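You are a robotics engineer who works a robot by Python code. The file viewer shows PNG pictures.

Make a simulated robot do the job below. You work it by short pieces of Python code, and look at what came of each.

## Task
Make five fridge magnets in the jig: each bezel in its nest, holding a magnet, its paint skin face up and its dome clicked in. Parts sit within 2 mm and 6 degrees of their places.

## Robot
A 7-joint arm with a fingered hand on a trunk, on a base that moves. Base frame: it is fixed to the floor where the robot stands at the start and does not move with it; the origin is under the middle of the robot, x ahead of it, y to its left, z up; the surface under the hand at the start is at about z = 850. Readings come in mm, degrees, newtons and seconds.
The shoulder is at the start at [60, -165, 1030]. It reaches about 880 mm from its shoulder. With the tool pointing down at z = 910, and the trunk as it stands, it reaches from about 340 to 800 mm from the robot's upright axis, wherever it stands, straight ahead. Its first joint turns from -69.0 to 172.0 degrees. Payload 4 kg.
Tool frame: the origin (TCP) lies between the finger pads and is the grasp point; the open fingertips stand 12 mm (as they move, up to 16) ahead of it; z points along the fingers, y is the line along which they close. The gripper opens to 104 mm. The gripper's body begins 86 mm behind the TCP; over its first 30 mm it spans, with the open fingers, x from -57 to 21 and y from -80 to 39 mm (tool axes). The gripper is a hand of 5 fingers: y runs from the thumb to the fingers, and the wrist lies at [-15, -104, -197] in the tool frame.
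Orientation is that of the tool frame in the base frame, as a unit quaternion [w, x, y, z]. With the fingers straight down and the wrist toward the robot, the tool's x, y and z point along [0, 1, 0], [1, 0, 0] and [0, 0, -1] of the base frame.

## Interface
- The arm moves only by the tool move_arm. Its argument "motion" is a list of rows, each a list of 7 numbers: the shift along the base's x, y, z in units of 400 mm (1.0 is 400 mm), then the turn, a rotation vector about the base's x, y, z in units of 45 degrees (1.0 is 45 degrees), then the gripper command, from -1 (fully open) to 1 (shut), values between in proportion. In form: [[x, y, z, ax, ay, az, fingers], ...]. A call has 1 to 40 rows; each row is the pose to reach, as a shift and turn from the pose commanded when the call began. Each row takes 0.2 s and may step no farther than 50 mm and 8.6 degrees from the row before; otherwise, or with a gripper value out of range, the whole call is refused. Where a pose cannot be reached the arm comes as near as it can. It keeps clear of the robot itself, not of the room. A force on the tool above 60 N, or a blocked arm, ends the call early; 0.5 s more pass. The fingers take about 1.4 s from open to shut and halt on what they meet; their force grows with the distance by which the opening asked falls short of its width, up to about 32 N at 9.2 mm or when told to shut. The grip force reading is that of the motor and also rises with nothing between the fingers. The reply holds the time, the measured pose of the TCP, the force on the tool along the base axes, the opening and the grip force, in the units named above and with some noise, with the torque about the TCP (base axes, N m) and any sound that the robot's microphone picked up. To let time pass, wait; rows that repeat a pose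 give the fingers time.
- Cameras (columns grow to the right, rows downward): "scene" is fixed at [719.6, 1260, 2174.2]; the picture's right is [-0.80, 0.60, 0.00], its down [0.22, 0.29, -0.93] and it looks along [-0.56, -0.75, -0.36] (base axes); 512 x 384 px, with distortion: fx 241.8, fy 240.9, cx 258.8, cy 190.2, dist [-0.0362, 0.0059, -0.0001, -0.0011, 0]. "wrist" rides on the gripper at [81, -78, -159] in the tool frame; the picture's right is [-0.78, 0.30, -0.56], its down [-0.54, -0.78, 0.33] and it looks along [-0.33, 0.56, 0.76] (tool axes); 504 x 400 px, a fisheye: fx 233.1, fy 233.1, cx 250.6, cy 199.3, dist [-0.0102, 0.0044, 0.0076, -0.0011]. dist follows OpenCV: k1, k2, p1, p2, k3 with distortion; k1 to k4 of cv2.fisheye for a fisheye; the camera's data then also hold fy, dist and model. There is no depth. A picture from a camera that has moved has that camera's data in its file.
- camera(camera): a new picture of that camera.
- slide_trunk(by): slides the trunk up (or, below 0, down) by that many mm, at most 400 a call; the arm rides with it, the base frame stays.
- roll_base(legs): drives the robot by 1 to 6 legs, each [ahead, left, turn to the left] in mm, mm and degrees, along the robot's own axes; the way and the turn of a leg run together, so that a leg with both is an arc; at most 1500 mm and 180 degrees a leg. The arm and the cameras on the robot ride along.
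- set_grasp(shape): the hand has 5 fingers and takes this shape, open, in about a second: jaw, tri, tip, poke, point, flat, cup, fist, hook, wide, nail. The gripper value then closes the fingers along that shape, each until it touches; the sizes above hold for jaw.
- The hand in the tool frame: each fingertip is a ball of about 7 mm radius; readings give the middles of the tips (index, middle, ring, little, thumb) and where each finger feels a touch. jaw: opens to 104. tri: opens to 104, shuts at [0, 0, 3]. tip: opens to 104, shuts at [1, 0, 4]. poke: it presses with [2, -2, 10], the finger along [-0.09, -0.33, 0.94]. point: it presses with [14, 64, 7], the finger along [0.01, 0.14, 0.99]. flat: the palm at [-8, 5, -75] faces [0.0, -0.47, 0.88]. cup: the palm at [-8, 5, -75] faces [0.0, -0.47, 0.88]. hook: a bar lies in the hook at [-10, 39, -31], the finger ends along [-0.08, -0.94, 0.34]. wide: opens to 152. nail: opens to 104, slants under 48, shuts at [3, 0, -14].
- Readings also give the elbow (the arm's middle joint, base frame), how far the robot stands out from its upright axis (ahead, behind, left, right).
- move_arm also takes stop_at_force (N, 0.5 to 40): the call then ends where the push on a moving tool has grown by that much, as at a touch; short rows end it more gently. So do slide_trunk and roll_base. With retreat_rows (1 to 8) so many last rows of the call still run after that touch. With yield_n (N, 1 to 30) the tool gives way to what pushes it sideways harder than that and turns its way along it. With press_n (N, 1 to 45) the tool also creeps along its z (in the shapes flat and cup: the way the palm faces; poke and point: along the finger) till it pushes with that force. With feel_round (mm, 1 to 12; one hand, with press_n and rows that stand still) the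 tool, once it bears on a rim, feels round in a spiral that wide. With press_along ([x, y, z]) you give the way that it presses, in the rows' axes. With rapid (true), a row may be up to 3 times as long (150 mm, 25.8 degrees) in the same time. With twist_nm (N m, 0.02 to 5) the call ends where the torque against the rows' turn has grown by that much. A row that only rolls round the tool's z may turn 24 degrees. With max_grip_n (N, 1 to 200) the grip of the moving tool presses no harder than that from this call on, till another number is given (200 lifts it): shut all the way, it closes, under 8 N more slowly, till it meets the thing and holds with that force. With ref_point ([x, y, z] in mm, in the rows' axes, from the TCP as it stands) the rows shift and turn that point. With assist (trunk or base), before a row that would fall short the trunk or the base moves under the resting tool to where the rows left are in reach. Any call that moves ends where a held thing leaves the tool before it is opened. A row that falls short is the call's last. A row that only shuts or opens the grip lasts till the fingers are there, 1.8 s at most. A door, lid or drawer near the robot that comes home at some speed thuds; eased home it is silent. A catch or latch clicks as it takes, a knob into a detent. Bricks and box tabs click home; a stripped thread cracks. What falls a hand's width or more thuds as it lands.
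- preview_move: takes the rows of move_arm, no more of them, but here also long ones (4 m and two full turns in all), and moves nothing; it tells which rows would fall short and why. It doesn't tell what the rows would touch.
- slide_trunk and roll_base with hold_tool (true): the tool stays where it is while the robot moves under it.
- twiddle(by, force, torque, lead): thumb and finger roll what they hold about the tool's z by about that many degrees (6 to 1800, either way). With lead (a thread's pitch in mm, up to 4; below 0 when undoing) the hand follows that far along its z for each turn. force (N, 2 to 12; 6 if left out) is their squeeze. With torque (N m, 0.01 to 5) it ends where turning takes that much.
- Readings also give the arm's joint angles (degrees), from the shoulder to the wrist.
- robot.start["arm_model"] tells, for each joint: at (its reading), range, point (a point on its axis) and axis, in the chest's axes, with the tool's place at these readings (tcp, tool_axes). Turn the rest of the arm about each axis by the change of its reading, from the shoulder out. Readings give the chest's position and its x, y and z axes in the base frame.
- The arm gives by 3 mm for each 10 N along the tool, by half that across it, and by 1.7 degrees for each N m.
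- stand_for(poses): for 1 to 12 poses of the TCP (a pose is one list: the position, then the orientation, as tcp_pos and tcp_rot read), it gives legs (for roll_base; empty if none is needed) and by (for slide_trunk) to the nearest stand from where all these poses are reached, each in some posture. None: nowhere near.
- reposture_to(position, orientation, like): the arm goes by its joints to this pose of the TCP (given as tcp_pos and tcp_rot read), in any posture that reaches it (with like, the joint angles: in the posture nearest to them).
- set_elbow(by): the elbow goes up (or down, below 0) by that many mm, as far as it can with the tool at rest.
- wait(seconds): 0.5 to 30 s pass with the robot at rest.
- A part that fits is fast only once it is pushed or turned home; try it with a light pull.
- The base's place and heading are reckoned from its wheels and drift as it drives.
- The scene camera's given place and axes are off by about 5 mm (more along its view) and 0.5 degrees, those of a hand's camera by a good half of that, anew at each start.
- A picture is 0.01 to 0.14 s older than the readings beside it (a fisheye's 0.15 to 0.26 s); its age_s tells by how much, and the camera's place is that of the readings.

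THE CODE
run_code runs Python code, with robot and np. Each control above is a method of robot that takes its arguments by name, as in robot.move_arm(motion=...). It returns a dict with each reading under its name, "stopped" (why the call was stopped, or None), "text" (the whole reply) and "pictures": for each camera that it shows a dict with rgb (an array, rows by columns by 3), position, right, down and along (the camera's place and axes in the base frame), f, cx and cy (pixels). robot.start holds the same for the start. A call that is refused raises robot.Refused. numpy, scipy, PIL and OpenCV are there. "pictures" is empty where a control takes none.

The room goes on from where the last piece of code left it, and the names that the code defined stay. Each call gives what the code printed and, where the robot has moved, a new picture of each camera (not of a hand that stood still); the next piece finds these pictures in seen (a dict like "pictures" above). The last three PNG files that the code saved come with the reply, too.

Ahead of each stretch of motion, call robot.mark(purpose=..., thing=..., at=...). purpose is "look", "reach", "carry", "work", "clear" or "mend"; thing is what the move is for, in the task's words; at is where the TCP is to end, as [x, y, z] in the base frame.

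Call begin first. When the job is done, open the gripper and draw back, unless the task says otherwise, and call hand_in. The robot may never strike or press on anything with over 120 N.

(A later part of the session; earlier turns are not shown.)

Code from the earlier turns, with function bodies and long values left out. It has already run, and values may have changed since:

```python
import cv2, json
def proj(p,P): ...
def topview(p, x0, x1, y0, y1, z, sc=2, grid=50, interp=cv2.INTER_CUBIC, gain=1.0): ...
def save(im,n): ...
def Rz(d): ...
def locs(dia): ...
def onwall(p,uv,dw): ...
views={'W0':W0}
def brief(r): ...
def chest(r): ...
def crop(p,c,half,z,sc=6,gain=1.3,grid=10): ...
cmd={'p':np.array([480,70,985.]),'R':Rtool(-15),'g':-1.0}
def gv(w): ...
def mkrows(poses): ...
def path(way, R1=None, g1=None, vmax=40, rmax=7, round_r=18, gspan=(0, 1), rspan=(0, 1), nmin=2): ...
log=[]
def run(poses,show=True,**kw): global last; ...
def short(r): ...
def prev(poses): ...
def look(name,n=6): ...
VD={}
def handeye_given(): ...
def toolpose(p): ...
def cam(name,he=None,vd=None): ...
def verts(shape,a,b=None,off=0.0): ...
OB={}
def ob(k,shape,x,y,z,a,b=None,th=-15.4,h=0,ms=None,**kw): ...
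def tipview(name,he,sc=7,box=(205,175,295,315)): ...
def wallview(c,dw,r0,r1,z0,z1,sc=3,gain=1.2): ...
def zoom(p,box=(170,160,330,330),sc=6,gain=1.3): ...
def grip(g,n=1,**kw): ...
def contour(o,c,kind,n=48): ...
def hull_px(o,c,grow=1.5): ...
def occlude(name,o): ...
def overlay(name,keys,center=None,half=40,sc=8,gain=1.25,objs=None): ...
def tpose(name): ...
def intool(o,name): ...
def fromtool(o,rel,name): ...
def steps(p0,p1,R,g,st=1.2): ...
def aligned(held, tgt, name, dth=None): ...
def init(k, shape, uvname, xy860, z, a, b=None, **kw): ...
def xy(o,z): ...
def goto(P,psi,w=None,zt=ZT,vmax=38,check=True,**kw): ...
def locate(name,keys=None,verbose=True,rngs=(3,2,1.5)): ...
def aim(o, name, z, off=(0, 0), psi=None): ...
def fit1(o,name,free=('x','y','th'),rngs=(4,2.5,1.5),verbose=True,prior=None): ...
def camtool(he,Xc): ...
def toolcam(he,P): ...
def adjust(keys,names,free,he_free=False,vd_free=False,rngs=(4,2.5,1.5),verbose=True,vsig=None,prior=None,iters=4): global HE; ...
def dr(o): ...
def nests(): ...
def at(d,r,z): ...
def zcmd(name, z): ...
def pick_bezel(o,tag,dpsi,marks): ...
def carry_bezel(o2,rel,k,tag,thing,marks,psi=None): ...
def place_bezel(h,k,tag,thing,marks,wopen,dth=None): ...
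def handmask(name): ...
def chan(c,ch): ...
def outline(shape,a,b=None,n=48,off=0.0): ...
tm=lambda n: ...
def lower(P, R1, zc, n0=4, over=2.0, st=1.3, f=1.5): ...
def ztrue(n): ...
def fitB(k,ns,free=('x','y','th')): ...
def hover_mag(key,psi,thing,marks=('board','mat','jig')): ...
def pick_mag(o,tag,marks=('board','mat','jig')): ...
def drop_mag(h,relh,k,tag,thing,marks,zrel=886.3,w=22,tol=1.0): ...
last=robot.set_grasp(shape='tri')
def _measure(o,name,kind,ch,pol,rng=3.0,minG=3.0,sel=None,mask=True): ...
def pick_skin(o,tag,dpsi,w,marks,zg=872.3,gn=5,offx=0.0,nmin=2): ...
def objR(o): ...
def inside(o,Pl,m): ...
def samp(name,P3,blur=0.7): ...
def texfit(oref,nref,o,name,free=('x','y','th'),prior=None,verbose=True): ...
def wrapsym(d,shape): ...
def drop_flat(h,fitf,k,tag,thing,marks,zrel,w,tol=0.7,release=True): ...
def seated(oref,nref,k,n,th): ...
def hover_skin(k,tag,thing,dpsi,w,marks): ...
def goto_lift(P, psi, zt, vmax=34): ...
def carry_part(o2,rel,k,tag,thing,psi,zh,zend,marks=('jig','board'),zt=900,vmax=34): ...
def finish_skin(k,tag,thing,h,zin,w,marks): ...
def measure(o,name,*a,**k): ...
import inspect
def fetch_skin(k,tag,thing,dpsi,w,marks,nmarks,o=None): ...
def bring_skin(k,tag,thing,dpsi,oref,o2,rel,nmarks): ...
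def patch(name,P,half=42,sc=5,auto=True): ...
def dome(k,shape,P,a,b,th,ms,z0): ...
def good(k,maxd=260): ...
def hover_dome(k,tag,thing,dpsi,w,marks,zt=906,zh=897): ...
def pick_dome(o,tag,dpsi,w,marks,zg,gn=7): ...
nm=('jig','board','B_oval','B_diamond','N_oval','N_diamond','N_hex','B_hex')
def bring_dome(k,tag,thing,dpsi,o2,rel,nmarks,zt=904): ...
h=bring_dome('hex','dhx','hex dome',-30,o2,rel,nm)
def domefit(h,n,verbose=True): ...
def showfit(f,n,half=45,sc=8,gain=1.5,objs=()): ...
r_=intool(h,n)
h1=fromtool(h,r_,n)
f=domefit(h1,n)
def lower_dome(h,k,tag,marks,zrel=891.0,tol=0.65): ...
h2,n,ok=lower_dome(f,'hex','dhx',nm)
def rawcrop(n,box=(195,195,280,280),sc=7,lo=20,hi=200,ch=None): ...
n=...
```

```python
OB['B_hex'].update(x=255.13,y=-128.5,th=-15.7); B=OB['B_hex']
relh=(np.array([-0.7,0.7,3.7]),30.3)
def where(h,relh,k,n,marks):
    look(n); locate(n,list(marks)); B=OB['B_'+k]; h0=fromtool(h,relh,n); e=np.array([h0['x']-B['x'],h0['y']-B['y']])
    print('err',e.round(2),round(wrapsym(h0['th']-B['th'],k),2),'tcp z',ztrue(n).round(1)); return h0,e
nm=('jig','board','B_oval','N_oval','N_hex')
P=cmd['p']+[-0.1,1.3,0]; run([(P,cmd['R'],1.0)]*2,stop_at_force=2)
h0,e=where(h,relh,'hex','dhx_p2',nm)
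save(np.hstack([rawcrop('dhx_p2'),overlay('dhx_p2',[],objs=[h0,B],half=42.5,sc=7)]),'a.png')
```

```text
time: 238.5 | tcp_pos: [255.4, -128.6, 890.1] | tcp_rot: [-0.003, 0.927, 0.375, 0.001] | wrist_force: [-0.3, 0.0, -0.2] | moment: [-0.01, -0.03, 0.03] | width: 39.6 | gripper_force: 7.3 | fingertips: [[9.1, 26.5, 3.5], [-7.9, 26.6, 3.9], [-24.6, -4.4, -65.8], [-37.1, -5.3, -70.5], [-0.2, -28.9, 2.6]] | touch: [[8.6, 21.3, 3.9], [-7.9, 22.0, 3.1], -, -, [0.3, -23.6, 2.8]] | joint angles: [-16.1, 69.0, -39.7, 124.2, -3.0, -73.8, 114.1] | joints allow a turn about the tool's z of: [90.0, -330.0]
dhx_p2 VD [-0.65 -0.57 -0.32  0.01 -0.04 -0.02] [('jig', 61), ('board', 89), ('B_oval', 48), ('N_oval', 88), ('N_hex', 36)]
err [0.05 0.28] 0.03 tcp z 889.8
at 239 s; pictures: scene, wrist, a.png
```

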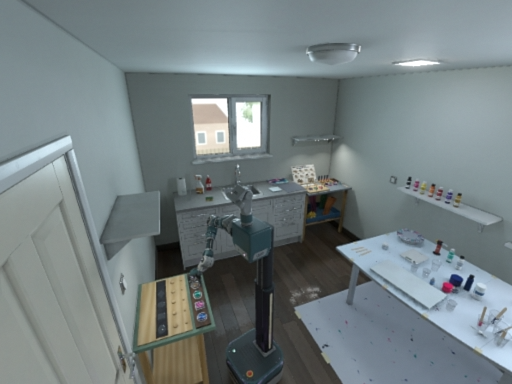

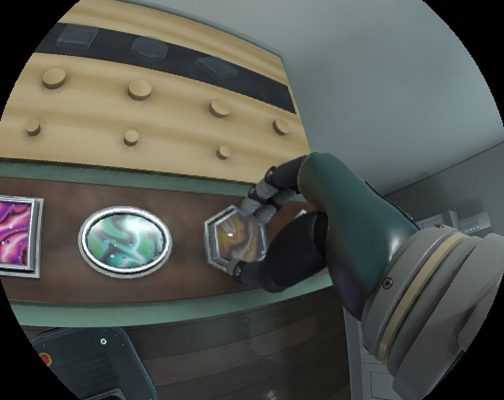

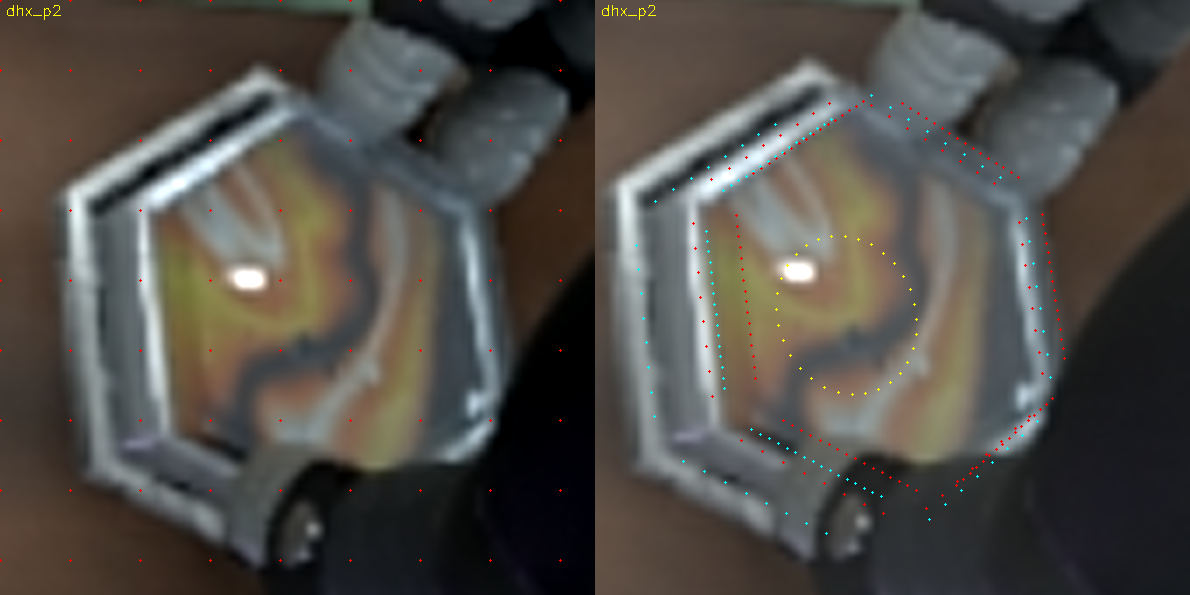

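```python
robot.mark(purpose='clear',thing='hex dome',at=cmd['p'].tolist())
r=grip(gv(52)); print(r['text'])
n='dhx_o'; look(n); locate(n,list(nm))
d=dict(h0,x=B['x'],y=B['y'],z=881,th=B['th'])
save(np.hstack([rawcrop(n),overlay(n,[],objs=[d],half=42.5,sc=7)]),'a.png')
```

```text
time: 240.1 | tcp_pos: [255.4, -128.7, 890.2] | tcp_rot: [-0.003, 0.927, 0.375, 0.001] | wrist_force: [0.4, -0.2, 0.1] | mean force: [-0.29, 0.01, 0.01] | moment: [-0.02, -0.02, -0.03] | width: 51.7 | gripper_force: 0.1 | fingertips: [[9.2, 32.7, 3.7], [-7.8, 32.9, 3.1], [-25.1, -6.4, -56.2], [-37.1, -7.9, -63.3], [-0.2, -34.2, 2.9]] | joint angles: [-16.1, 69.1, -39.7, 124.2, -2.9, -73.8, 114.1] | joints allow a turn about the tool's z of: [90.0, -330.0]
time: 240.1
tcp_pos: [255.4, -128.7, 890.2]
tcp_rot: [-0.003, 0.927, 0.375, 0.001]
wrist_force: [0.4, -0.2, 0.1]
mean force: [-0.29, 0.01, 0.01]
moment: [-0.02, -0.02, -0.03]
width: 51.7
gripper_force: 0.1
shape: tri
fingertips: [[9.2, 32.7, 3.7], [-7.8, 32.9, 3.1], [-25.1, -6.4, -56.2], [-37.1, -7.9, -63.3], [-0.2, -34.2, 2.9]]
joint angles: [-16.1, 69.1, -39.7, 124.2, -2.9, -73.8, 114.1]
elbow: [-2.1, -275.9, 1247.5]
joints allow a turn about the tool's z of: [90.0, -330.0]
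trunk travel left (down, up): [-879.0, 31.0]
robot x, y, heading: [-37.5, 205.0, 0.2]
stands out: [348.0, 240.0, 240.0, 560.0]
chest position: [-40.9, 198.0, 1382.5]
chest axes: [[1.0, 0.0004, -0.0006], [-0.0004, 1.0, 0.0035], [0.0006, -0.0035, 1.0]]
dhx_o VD [-0.78 -0.14 -0.38  0.01 -0.02 -0.02] [('jig', 59), ('board', 89), ('B_oval', 48), ('N_oval', 87), ('N_hex', 36)]
at 240 s; pictures: scene, wrist, a.png
```

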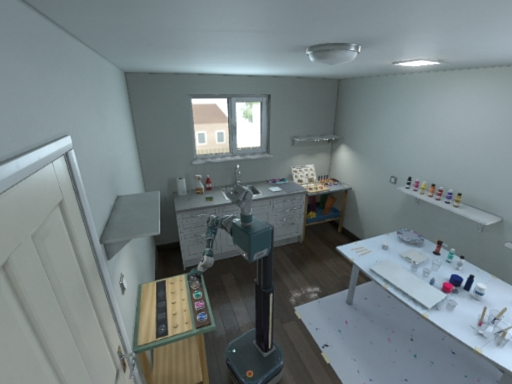

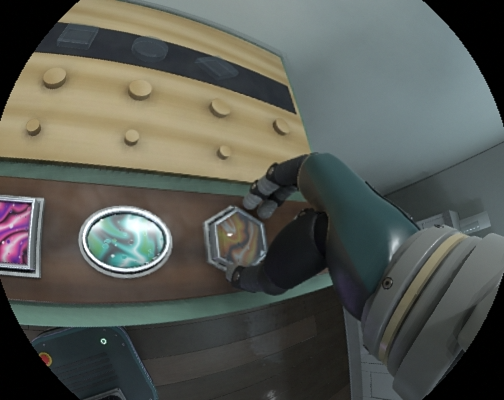

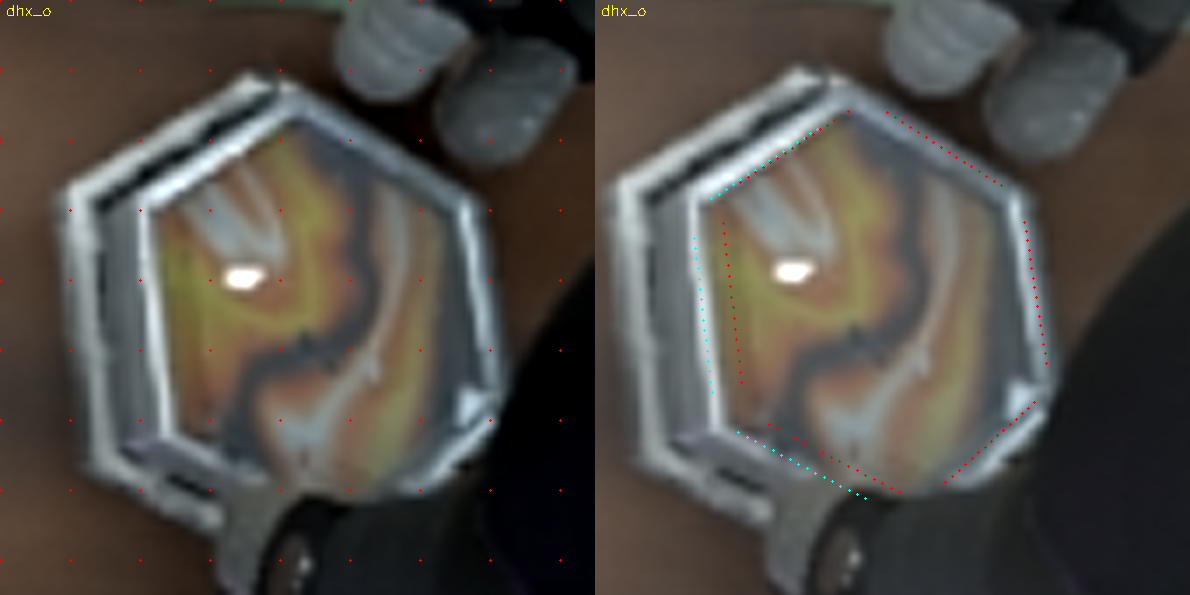

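```python
n='dhx_o'
ims=[overlay(n,[],objs=[dict(d,z=z)],center=proj(cam(n),[B['x'],B['y'],881]),half=38,sc=8,gain=1.9) for z in (883,885)]
save(np.vstack([np.hstack(ims),np.hstack([rawcrop('dhx_p2',(200,195,276,271),8,10,130),rawcrop('dhx_o',(200,195,276,271),8,10,130)])]),'a.png')
```

```text
at 240 s; pictures: a.png
```

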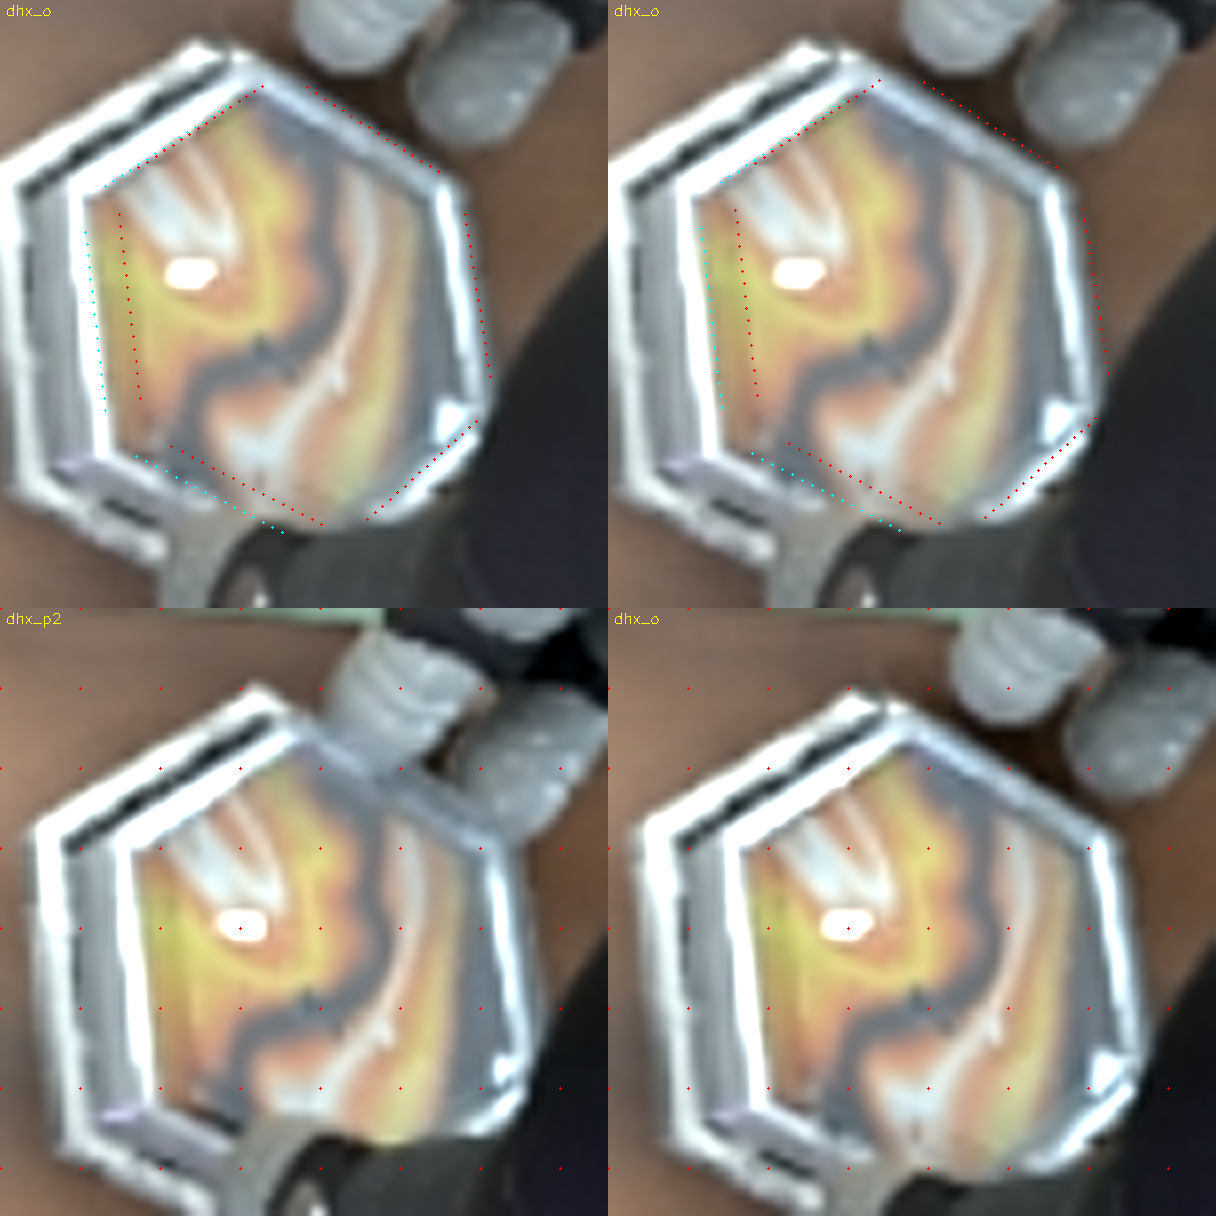

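```python
p0=cmd['p'].copy(); R0=cmd['R']; g0=cmd['g']; zoff=cmd['p'][2]-ztrue('dhx_o'); print(zoff)
robot.mark(purpose='work',thing='hex dome',at=[p0[0],p0[1],897])
zs=[893,899,905,908,908.5,907.5]; gs=[g0,g0,gv(38),gv(22),gv(8),1.0]
r=run([(np.array([p0[0],p0[1],z+zoff]),R0,g) for z,g in zip(zs,gs)],max_grip_n=20)
r=run(steps(cmd['p'],np.array([p0[0],p0[1],896+zoff]),R0,1.0,1.6),stop_at_force=3); cmd['p'][:2]=p0[:2]
print(r['text'])
n='dhx_t'; look(n); locate(n,list(nm)); print(ztrue(n)); save(rawcrop(n),'a.png')
```

```text
0.6241299747816811
time: 242.8 | tcp_pos: [255.3, -127.4, 908.2] | tcp_rot: [-0.003, 0.927, 0.375, 0.001] | wrist_force: [0.3, -0.3, 0.2] | moment: [0.02, -0.03, -0.02] | width: 0.2 | gripper_force: 15.0 | fingertips: [[9.2, 4.0, 4.7], [-8.6, 5.8, 4.0], [-24.0, -7.3, -55.5], [-36.1, -8.3, -61.5], [0.1, -5.4, 2.4]] | joint angles: [-16.5, 71.4, -38.5, 127.2, -1.1, -75.3, 114.4] | joints allow a turn about the tool's z of: [80.0, -330.0]
time: 244.9 | tcp_pos: [255.8, -127.5, 901.1] | tcp_rot: [-0.003, 0.927, 0.375, 0.001] | wrist_force: [-1.0, 0.6, 0.2] | moment: [0.01, -0.01, 0.0] | width: 0.2 | gripper_force: 19.4 | fingertips: [[5.9, -0.7, 2.3], [-9.7, -4.7, -2.6], [-25.4, -4.2, -65.9], [-36.3, -6.2, -71.0], [-1.2, 8.9, -2.4]] | joint angles: [-16.4, 70.2, -38.8, 125.9, -1.9, -74.6, 114.1] | joints allow a turn about the tool's z of: [80.0, -330.0] | heard: snap | stopped in row 8: the force on the tool changed by as much as was asked; the commanded pose now lies on the row's line, as far along as the tool got
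time: 244.9
tcp_pos: [255.8, -127.5, 901.1]
tcp_rot: [-0.003, 0.927, 0.375, 0.001]
wrist_force: [-1.0, 0.6, 0.2]
moment: [0.01, -0.01, 0.0]
width: 0.2
gripper_force: 19.4
shape: tri
fingertips: [[5.9, -0.7, 2.3], [-9.7, -4.7, -2.6], [-25.4, -4.2, -65.9], [-36.3, -6.2, -71.0], [-1.2, 8.9, -2.4]]
joint angles: [-16.4, 70.2, -38.8, 125.9, -1.9, -74.6, 114.1]
elbow: [-2.2, -277.8, 1258.5]
joints allow a turn about the tool's z of: [80.0, -330.0]
trunk travel left (down, up): [-878.0, 32.0]
robot x, y, heading: [-37.5, 205.0, 0.2]
stands out: [339.0, 240.0, 240.0, 562.0]
chest position: [-40.9, 198.0, 1382.5]
chest axes: [[1.0, 0.0004, -0.0006], [-0.0004, 1.0, 0.0035], [0.0006, -0.0035, 1.0]]
heard: snap
stopped in row 8: the force on the tool changed by as much as was asked; the commanded pose now lies on the row's line, as far along as the tool got
dhx_t VD [-1.69 -0.04 -1.24  0.   -0.05 -0.03] [('jig', 58), ('board', 97), ('B_oval', 48), ('N_oval', 86), ('N_hex', 57)]
900.0989646302762
at 245 s; pictures: scene, wrist, a.png
```

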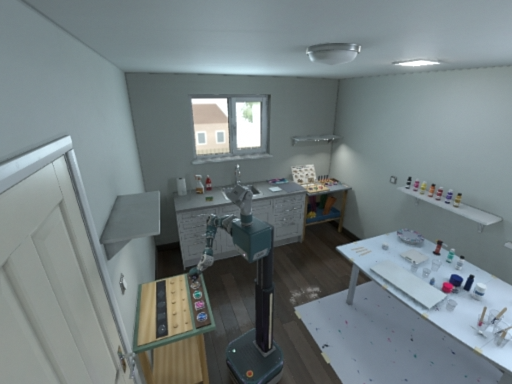

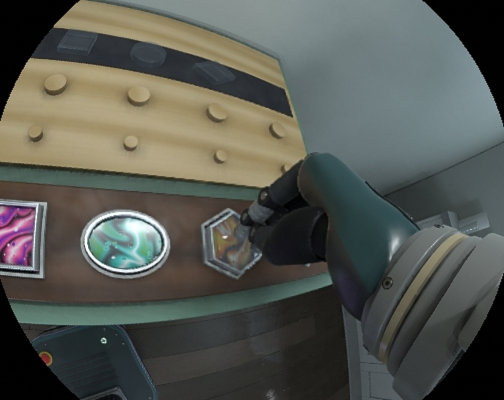

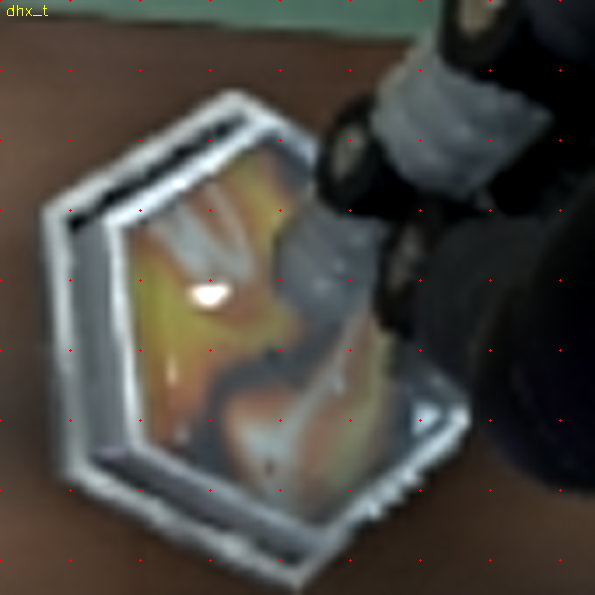

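```python
n='dhx_t'
ims=[overlay(n,[],objs=[dict(d,z=z)],center=proj(cam(n),[B['x'],B['y'],881]),half=38,sc=8,gain=1.7) for z in (881,884)]
def tv(n,z=877.7,half=36,sc=8,gain=1.6,B=B):
    im=topview(cam(n),B['x']-half,B['x']+half,B['y']-half,B['y']+half,z,sc=sc,grid=0,gain=gain); cv2.putText(im,n,(5,15),0,.5,(255,255,0),1); return im
save(np.vstack([np.hstack(ims),np.hstack([tv('dhx_o',half=38),tv('dhx_t',half=38)])]),'a.png')
print(log[-2][-300:])
```

```text
llow a turn about the tool's z of: [80.0, -330.0]
trunk travel left (down, up): [-879.0, 31.0]
robot x, y, heading: [-37.5, 205.0, 0.2]
stands out: [339.0, 240.0, 240.0, 565.0]
chest position: [-40.9, 198.0, 1382.5]
chest axes: [[1.0, 0.0004, -0.0006], [-0.0004, 1.0, 0.0035], [0.0006, -0.0035, 1.0]]
at 245 s; pictures: a.png
```

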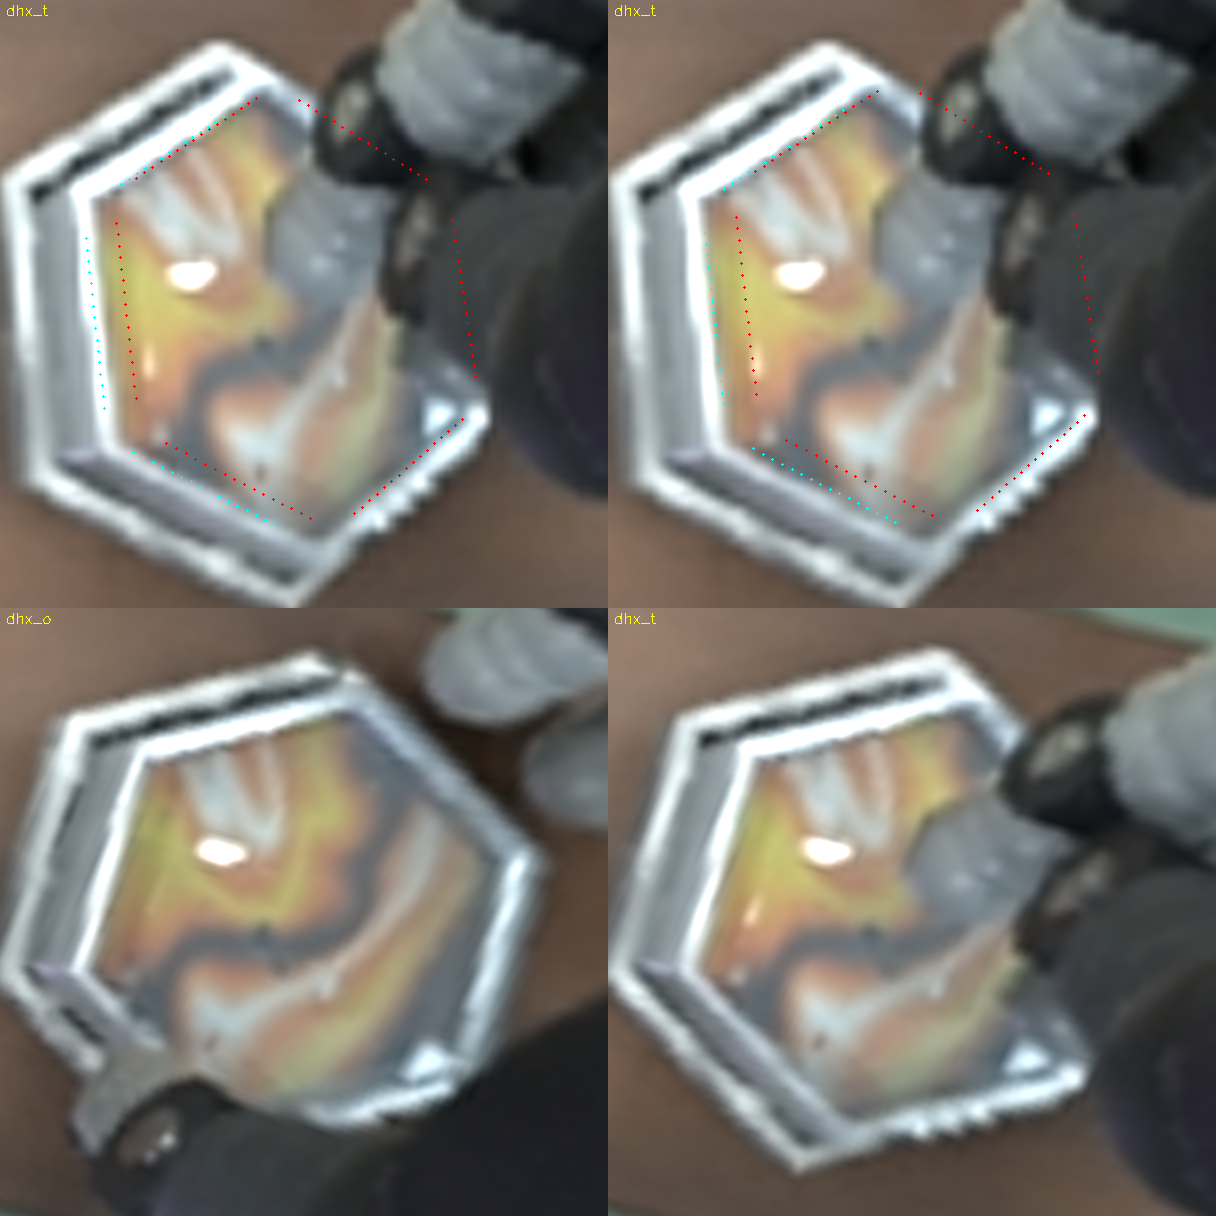

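```python
P=cmd['p'].copy()
r=run([(P,R0,gv(9))]); print(r['fingertips'],r.get('touch'))
r=run(steps(cmd['p'],P-[0,0,9],R0,gv(9),1.5),stop_at_force=11); cmd['p'][:2]=P[:2]
print(r['text'])
n='dhx_t2'; look(n); locate(n,list(nm)); print(ztrue(n)); save(np.hstack([tv('dhx_t',half=38),tv(n,half=38)]),'a.png')
```

```text
time: 245.9 | tcp_pos: [255.4, -128.0, 900.7] | tcp_rot: [-0.003, 0.927, 0.375, 0.001] | wrist_force: [0.2, 0.4, -0.1] | mean force: [-0.03, -0.1, 0.01] | moment: [0.02, -0.02, -0.01] | width: 5.1 | gripper_force: 0.0 | fingertips: [[8.3, 2.7, 0.8], [-9.8, -2.9, -2.6], [-24.6, -7.0, -56.2], [-35.6, -7.9, -62.4], [1.3, 9.0, -4.8]] | joint angles: [-16.5, 70.2, -38.8, 125.8, -2.0, -74.5, 114.1] | joints allow a turn about the tool's z of: [80.0, -330.0]
[[8.3, 2.7, 0.8], [-9.8, -2.9, -2.6], [-24.6, -7.0, -56.2], [-35.6, -7.9, -62.4], [1.3, 9.0, -4.8]] None
time: 247.8 | tcp_pos: [256.3, -127.5, 897.2] | tcp_rot: [-0.002, 0.927, 0.375, 0.004] | wrist_force: [-0.1, -2.0, 1.8] | moment: [-0.01, 0.02, 0.01] | width: 5.2 | gripper_force: 0.1 | fingertips: [[8.3, 2.7, 0.8], [-9.8, -2.9, -2.6], [-24.6, -7.0, -56.2], [-35.6, -7.9, -62.4], [1.3, 9.0, -4.8]] | joint angles: [-16.6, 69.7, -38.8, 125.3, -2.7, -74.4, 114.2] | joints allow a turn about the tool's z of: [80.0, -330.0] | stopped in row 6: the force on the tool changed by as much as was asked; the commanded pose now lies on the row's line, as far along as the tool got
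time: 247.8
tcp_pos: [256.3, -127.5, 897.2]
tcp_rot: [-0.002, 0.927, 0.375, 0.004]
wrist_force: [-0.1, -2.0, 1.8]
moment: [-0.01, 0.02, 0.01]
width: 5.2
gripper_force: 0.1
shape: tri
fingertips: [[8.3, 2.7, 0.8], [-9.8, -2.9, -2.6], [-24.6, -7.0, -56.2], [-35.6, -7.9, -62.4], [1.3, 9.0, -4.8]]
joint angles: [-16.6, 69.7, -38.8, 125.3, -2.7, -74.4, 114.2]
elbow: [-4.4, -279.7, 1254.9]
joints allow a turn about the tool's z of: [80.0, -330.0]
trunk travel left (down, up): [-878.0, 32.0]
robot x, y, heading: [-37.5, 205.0, 0.2]
stands out: [339.0, 240.0, 240.0, 561.0]
chest position: [-41.4, 198.1, 1382.4]
chest axes: [[1.0, 0.0004, -0.0003], [-0.0004, 1.0, 0.0034], [0.0003, -0.0034, 1.0]]
stopped in row 6: the force on the tool changed by as much as was asked; the commanded pose now lies on the row's line, as far along as the tool got
dhx_t2 VD [-0.45  0.06 -0.24 -0.02 -0.06  0.  ] [('jig', 60), ('board', 97), ('B_oval', 48), ('N_oval', 88), ('N_hex', 57)]
896.8117060643169
at 248 s; pictures: scene, wrist, a.png
```

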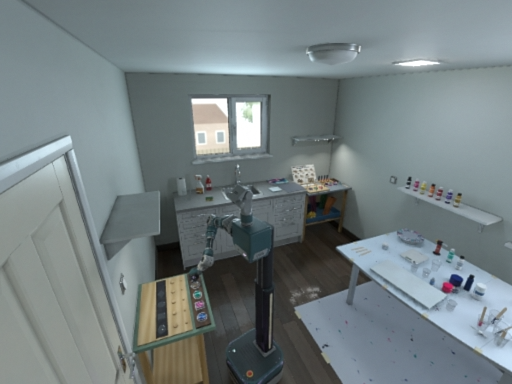

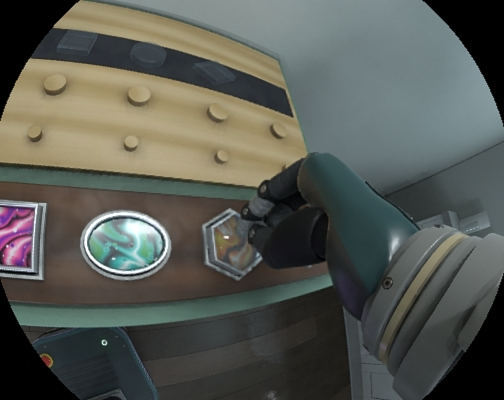

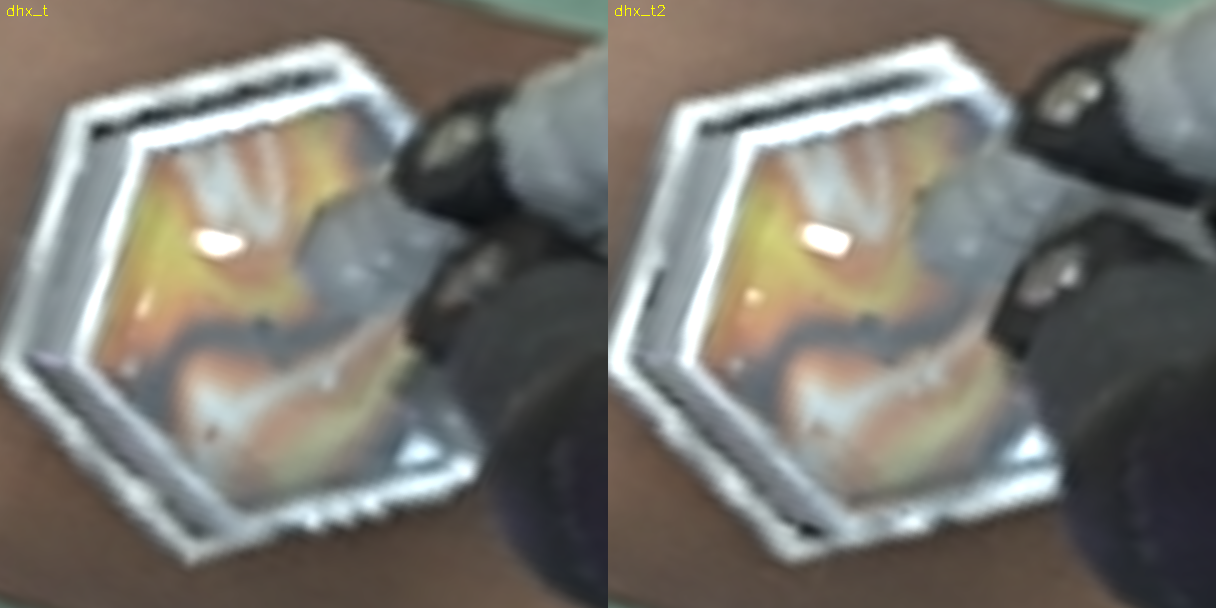

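```python
mk=('board','mat','jig','d_round')
o=hover_dome('diamond','ddi','diamond dome',-36.3,53,mk,zt=910,zh=899)
```

```text
time: 251.6 | tcp_pos: [488.1, -193.5, 897.8] | tcp_rot: [-0.002, 0.997, -0.072, 0.0] | wrist_force: [-0.2, 0.8, 0.3] | moment: [0.01, 0.0, 0.01] | width: 51.9 | gripper_force: 0.0 | fingertips: [[8.9, 33.9, 3.9], [-9.1, 34.2, 4.4], [-24.6, -7.0, -56.2], [-35.6, -7.9, -62.4], [-0.2, -34.3, 2.6]] | joint angles: [28.9, 34.0, -31.1, 71.0, 7.6, -98.4, 110.2] | joints allow a turn about the tool's z of: [60.0, -100.0]
ddi_h VD [ 0.21 -1.72  0.58  0.07 -0.15 -0.  ] [('board', 68), ('mat', 83), ('d_round', 96)]
_t x=489.21(0.07) y=-194.94(0.10) th=-15.28(0.29) | ddi_h:74/0.19
(array([-1.18081976,  0.75235983, 28.82671873]), np.float64(82.9746632391296))
at 252 s; pictures: scene, wrist, h.png
```

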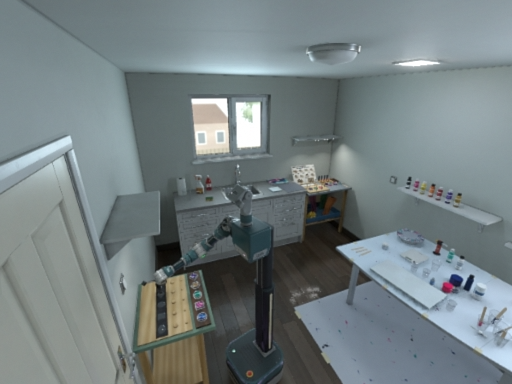

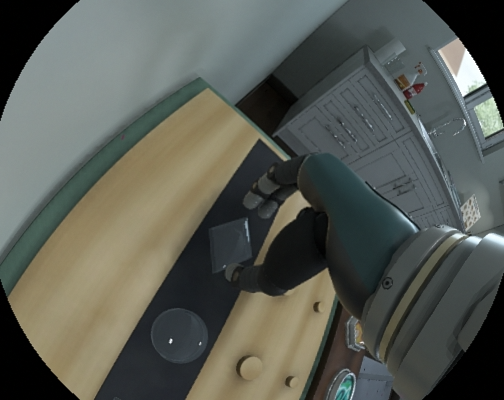

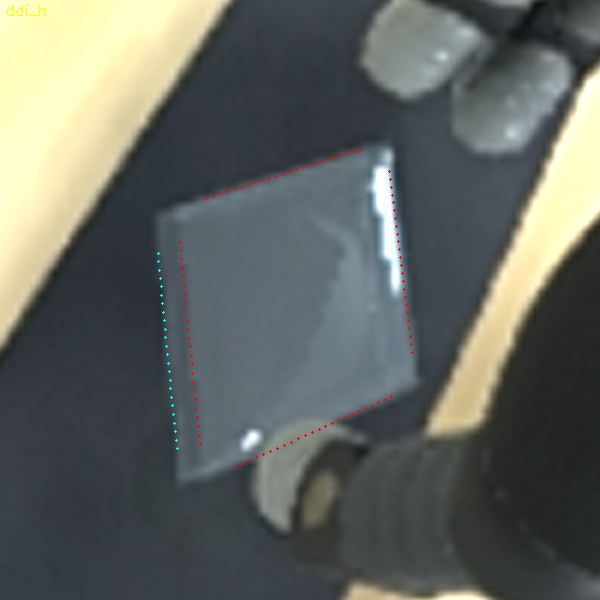

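```python
import types,dis
used={}
def gl(co):
    s=set(i.argval for i in dis.get_instructions(co) if i.opname=='LOAD_GLOBAL')
    for c_ in co.co_consts:
        if isinstance(c_,types.CodeType): s|=gl(c_)
    return s
import builtins
for k_,v_ in list(globals().items()):
    if inspect.isfunction(v_) and v_.__globals__ is globals():
        for g_ in gl(v_.__code__):
            if g_ in globals() and not callable(globals()[g_]) and not inspect.ismodule(globals()[g_]): used.setdefault(g_,[]).append(k_)
for g_,l_ in used.items(): print(g_,type(globals()[g_]).__name__,l_[:7])
```

```text
robot Robot ['snap', 'run', 'prev', 'carry_bezel', 'place_bezel', 'carry_part', 'drop_mag']
R0 ndarray ['Rtool']
A_pt ndarray ['fk', 'iks']
A_ax ndarray ['fk', 'iks']
A_R ndarray ['fk', 'iks']
A_at ndarray ['fk', 'iks']
A_tcp ndarray ['fk']
half ndarray ['ik']
A_rng ndarray ['ik', 'evalstand', 'ev2', 'marg']
mid ndarray ['ik']
pts dict ['evalstand']
WR ndarray ['iks']
PH ndarray ['iks']
SH ndarray ['iks']
d4 ndarray ['iks']
q4s ndarray ['iks']
W_tool ndarray ['iks']
allp dict ['ev2']
RO tuple ['locs']
SQ tuple ['locs']
HX tuple ['locs']
ed ndarray ['onwall', 'wallview', 'dr', 'at']
cmd dict ['mkrows', 'path', 'run', 'look', 'grip', 'goto', 'pick_bezel']
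log list ['run']
last dict ['look', 'pick_bezel', 'place_bezel', 'carry_part', 'pick_mag', 'drop_mag', 'drop_flat']
views dict ['look', 'handeye_given', 'cam', 'handmask', 'measure', 'adjust', 'tipview']
CT ndarray ['toolpose', 'camtool', 'toolcam']
CR ndarray ['toolpose', 'camtool', 'toolcam']
VD dict ['cam', 'adjust', 'tpose', 'locate']
HE ndarray ['cam', 'adjust']
OB dict ['measure', 'ob', 'adjust', 'overlay', 'fit1', 'nests', 'place_bezel']
VS tuple ['adjust']
HEP list ['adjust']
er ndarray ['wallview', 'dr', 'at']
STATIC list ['locate']
TH float ['nests', 'pick_bezel', 'carry_bezel', 'hover_skin', 'bring_skin', 'hover_dome', 'bring_dome']
NK list ['nests']
NE dict ['carry_bezel', 'place_bezel', 'fitB']
BZ list ['fitB']
REF dict ['fetch_skin', 'finish_skin']
allv list ['good']
at 252 s; pictures: none, as the robot has not moved
```

```python
R0=np.array([[0,1,0],[1,0,0],[0,0,-1.]])
def Rtool(psi): return Rz(psi)@np.array([[0,1,0],[1,0,0],[0,0,-1.]])
o=OB['d_diamond']; psi=o['th']-36.3; T=xy(o,895)-Rtool(psi)@[0,-.3,0]
robot.mark(purpose='mend',thing='diamond dome',at=T.tolist())
ps=path([T],Rtool(psi),rmax=8.3); print(len(ps),prev(ps)[:60]); run(ps)
n='ddi_h'; VD.pop(n); look(n); locate(n,list(mk)); o1=fit1(o,n,rngs=(3,2,1.5)); print(intool(o1,n))
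save(overlay(n,[],objs=[o1],half=50,sc=6,gain=2.0),'h.png')
```

```text
9 every row is in reach
time: 254.6 | tcp_pos: [488.3, -194.8, 895.0] | tcp_rot: [0.0, 0.945, 0.326, 0.0] | wrist_force: [-0.7, 0.0, -0.2] | moment: [-0.01, 0.0, 0.01] | width: 52.0 | gripper_force: 0.1 | fingertips: [[8.9, 33.9, 3.9], [-9.1, 34.2, 4.4], [-24.6, -7.0, -56.2], [-35.6, -7.9, -62.4], [-0.2, -34.3, 2.6]] | joint angles: [20.6, 49.6, -38.3, 86.0, 14.7, -70.1, 83.7] | joints allow a turn about the tool's z of: [110.0, -60.0]
ddi_h VD [ 0.33 -1.01  0.52  0.02 -0.03  0.01] [('board', 72), ('mat', 63), ('jig', 14), ('d_round', 93)]
_t x=488.80(0.06) y=-194.81(0.08) th=-15.73(0.23) | ddi_h:85/0.09
(array([-0.72585691,  0.03153741, 24.64997759]), np.float64(36.220319312941264))
at 255 s; pictures: scene, wrist, h.png
```

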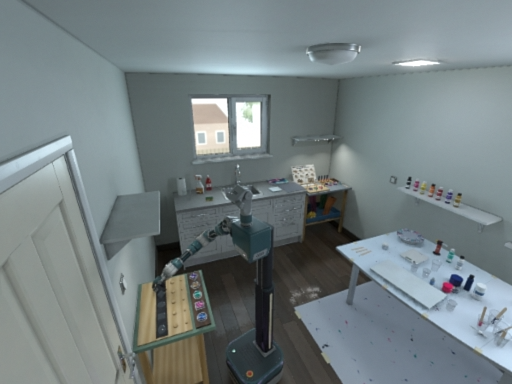

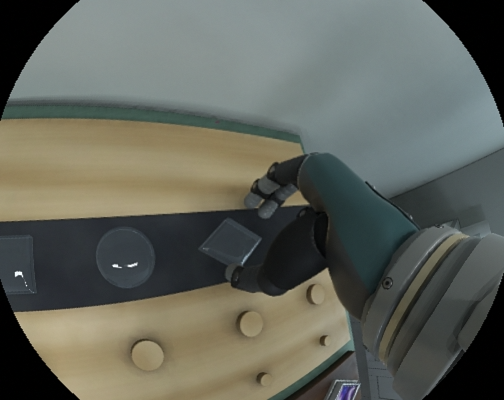

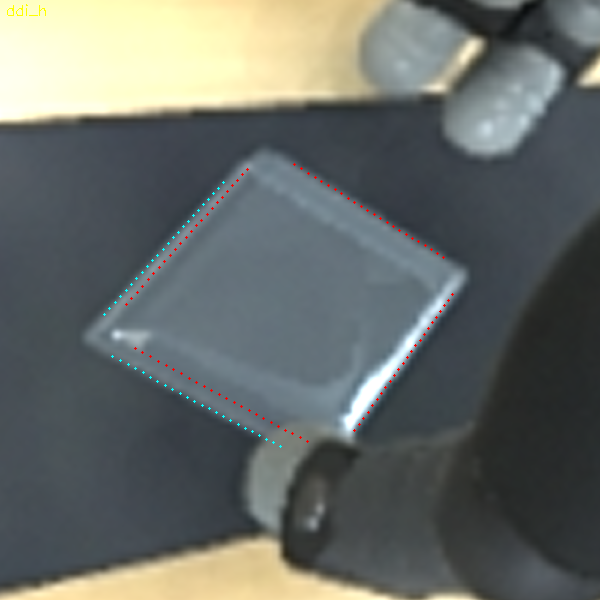

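```python
robot.mark(purpose='reach',thing='diamond dome',at=[o1['x'],o1['y'],873])
o2,rel=pick_dome(o1,'ddi',-36.3,53,mk,873.1)
```

```text
corr [ -0.32  -0.68 -21.62]
time: 256.0 | tcp_pos: [489.5, -195.2, 872.4] | tcp_rot: [-0.002, 0.945, 0.326, 0.0] | wrist_force: [0.1, -0.1, -0.3] | moment: [-0.01, 0.0, -0.03] | width: 52.0 | gripper_force: 0.1 | fingertips: [[8.9, 33.9, 3.9], [-9.1, 34.2, 4.4], [-24.6, -7.0, -56.2], [-35.6, -7.9, -62.4], [-0.2, -34.3, 2.6]] | joint angles: [20.2, 47.7, -38.9, 82.2, 13.2, -67.2, 83.8] | joints allow a turn about the tool's z of: [100.0, -50.0]
ddi_g VD [ 0.53 -2.01  0.72  0.02 -0.12 -0.05] [('board', 65), ('mat', 55), ('jig', 6), ('d_round', 96)]
_t x=488.75(0.06) y=-194.88(0.08) th=-15.65(0.24) | ddi_g:81/0.10
(array([-0.03525097, -0.37733435,  3.26043749]), np.float64(36.29411175585075)) 872.4518305473719 False
time: 257.6 | tcp_pos: [489.1, -195.7, 872.7] | tcp_rot: [-0.002, 0.945, 0.326, 0.0] | wrist_force: [-0.3, -0.3, 0.3] | mean force: [0.19, 0.28, 0.16] | moment: [-0.01, 0.0, 0.0] | width: 37.5 | gripper_force: 6.9 | fingertips: [[8.0, 24.7, 4.5], [-8.5, 25.0, 4.3], [-25.6, -7.4, -61.2], [-35.5, -8.0, -67.1], [-0.1, -25.5, 2.9]] | touch: [[7.9, 20.6, 4.0], [-8.5, 19.1, 4.3], -, -, [0.3, -20.4, 3.3]] | joint angles: [20.2, 47.8, -38.8, 82.3, 13.2, -67.2, 83.8] | joints allow a turn about the tool's z of: [100.0, -50.0]
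ddi_c VD [ 0.57 -1.48 -0.15  0.06 -0.1  -0.01] [('board', 65), ('mat', 55), ('jig', 6), ('d_round', 96)]
_t x=488.82(0.07) y=-195.76(0.11) th=-16.69(0.27) | ddi_c:50/0.10
(array([-0.38094452,  0.72222483,  2.63545368]), np.float64(35.237419083697546)) 872.2911405373036
at 258 s; pictures: scene, wrist, c.png
```

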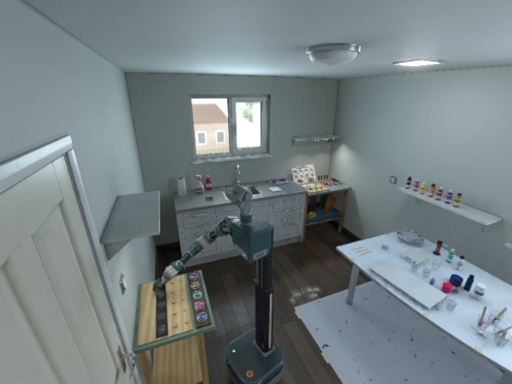

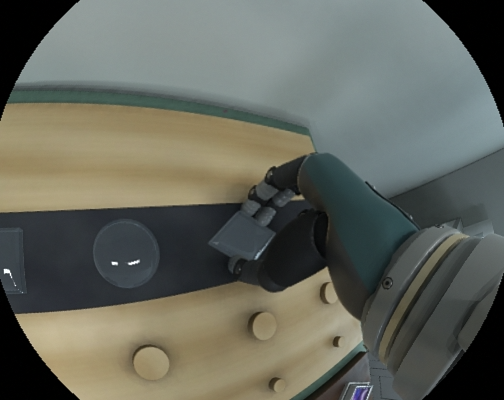

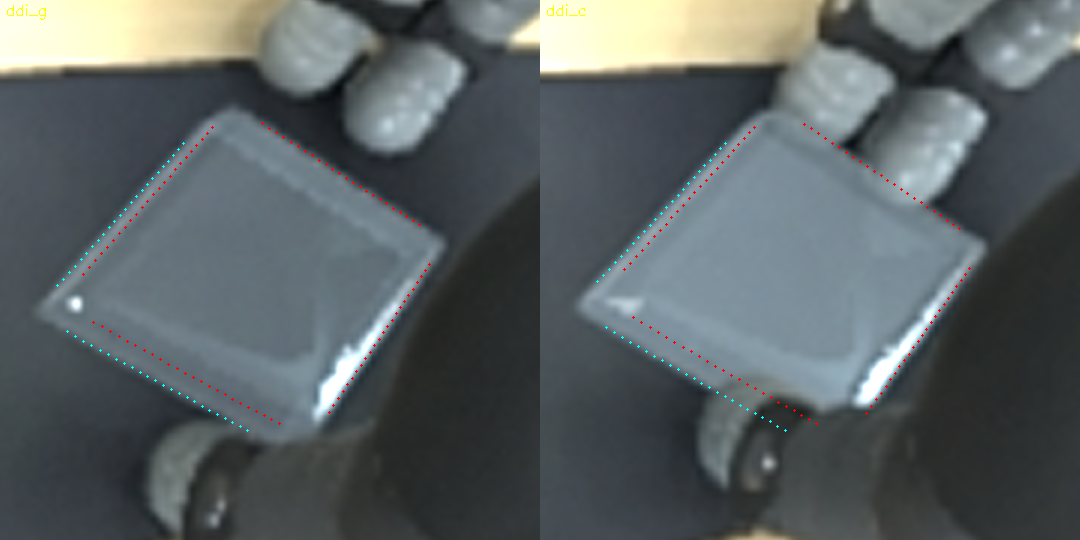

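```python
def atz(rel,z):
    p=np.array(rel[0],float); Cc=np.array([80.96,-83.05,-162.4]); return (Cc+(p-Cc)*(z-Cc[2])/(p[2]-Cc[2]),rel[1])
for vn in ('sdi_o','sov_o','shx_o','dhx_h'):
    try: fit1(dict(OB['B_diamond'],ms=OB['B_diamond']['ms'][:1]),vn,rngs=(2,1.5))
    except Exception as ex: print(vn,ex)
relc=atz(rel,3.1); print(relc)
nm=('jig','board','B_hex','N_hex','N_oval','B_oval','N_diamond')
h=bring_dome('diamond','ddi','diamond dome',-36.3,o2,relc,nm)
```

```text
_t x=227.31(0.11) y=-225.68(0.15) th=-16.13(0.36) | sdi_o:35/0.10
_t x=227.51(20.00) y=-225.77(20.00) th=-15.94(20.00) | 
_t x=227.51(20.00) y=-225.77(20.00) th=-15.94(20.00) | 
_t x=227.51(20.00) y=-225.77(20.00) th=-15.94(20.00) | 
(array([-0.60990524,  0.95802918,  3.1       ]), np.float64(35.237419083697546))
time: 261.1 | tcp_pos: [226.7, -226.6, 898.9] | tcp_rot: [-0.003, 0.942, 0.335, -0.001] | wrist_force: [0.7, -0.1, -0.1] | moment: [-0.01, -0.01, 0.03] | width: 36.3 | gripper_force: 7.1 | fingertips: [[8.0, 24.7, 4.5], [-8.5, 25.0, 4.3], [-25.1, -4.9, -65.2], [-37.9, -5.5, -71.1], [-0.1, -25.5, 2.9]] | touch: [[7.7, 21.1, 4.1], [-9.0, 19.4, 3.5], -, -, [0.3, -21.5, 3.5]] | joint angles: [-28.5, 87.1, -35.5, 119.9, -0.5, -59.4, 132.5] | joints allow a turn about the tool's z of: [100.0, -60.0]
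ddi_n VD [ 0.03 -0.52 -0.21  0.01 -0.03  0.01] [('jig', 55), ('board', 82), ('B_hex', 48), ('N_hex', 96), ('N_oval', 47), ('B_oval', 22), ('N_diamond', 43)]
-0.7343722034289897 -0.13368375401088883 0.2258808549903737
at 261 s; pictures: scene, wrist, a.png
```

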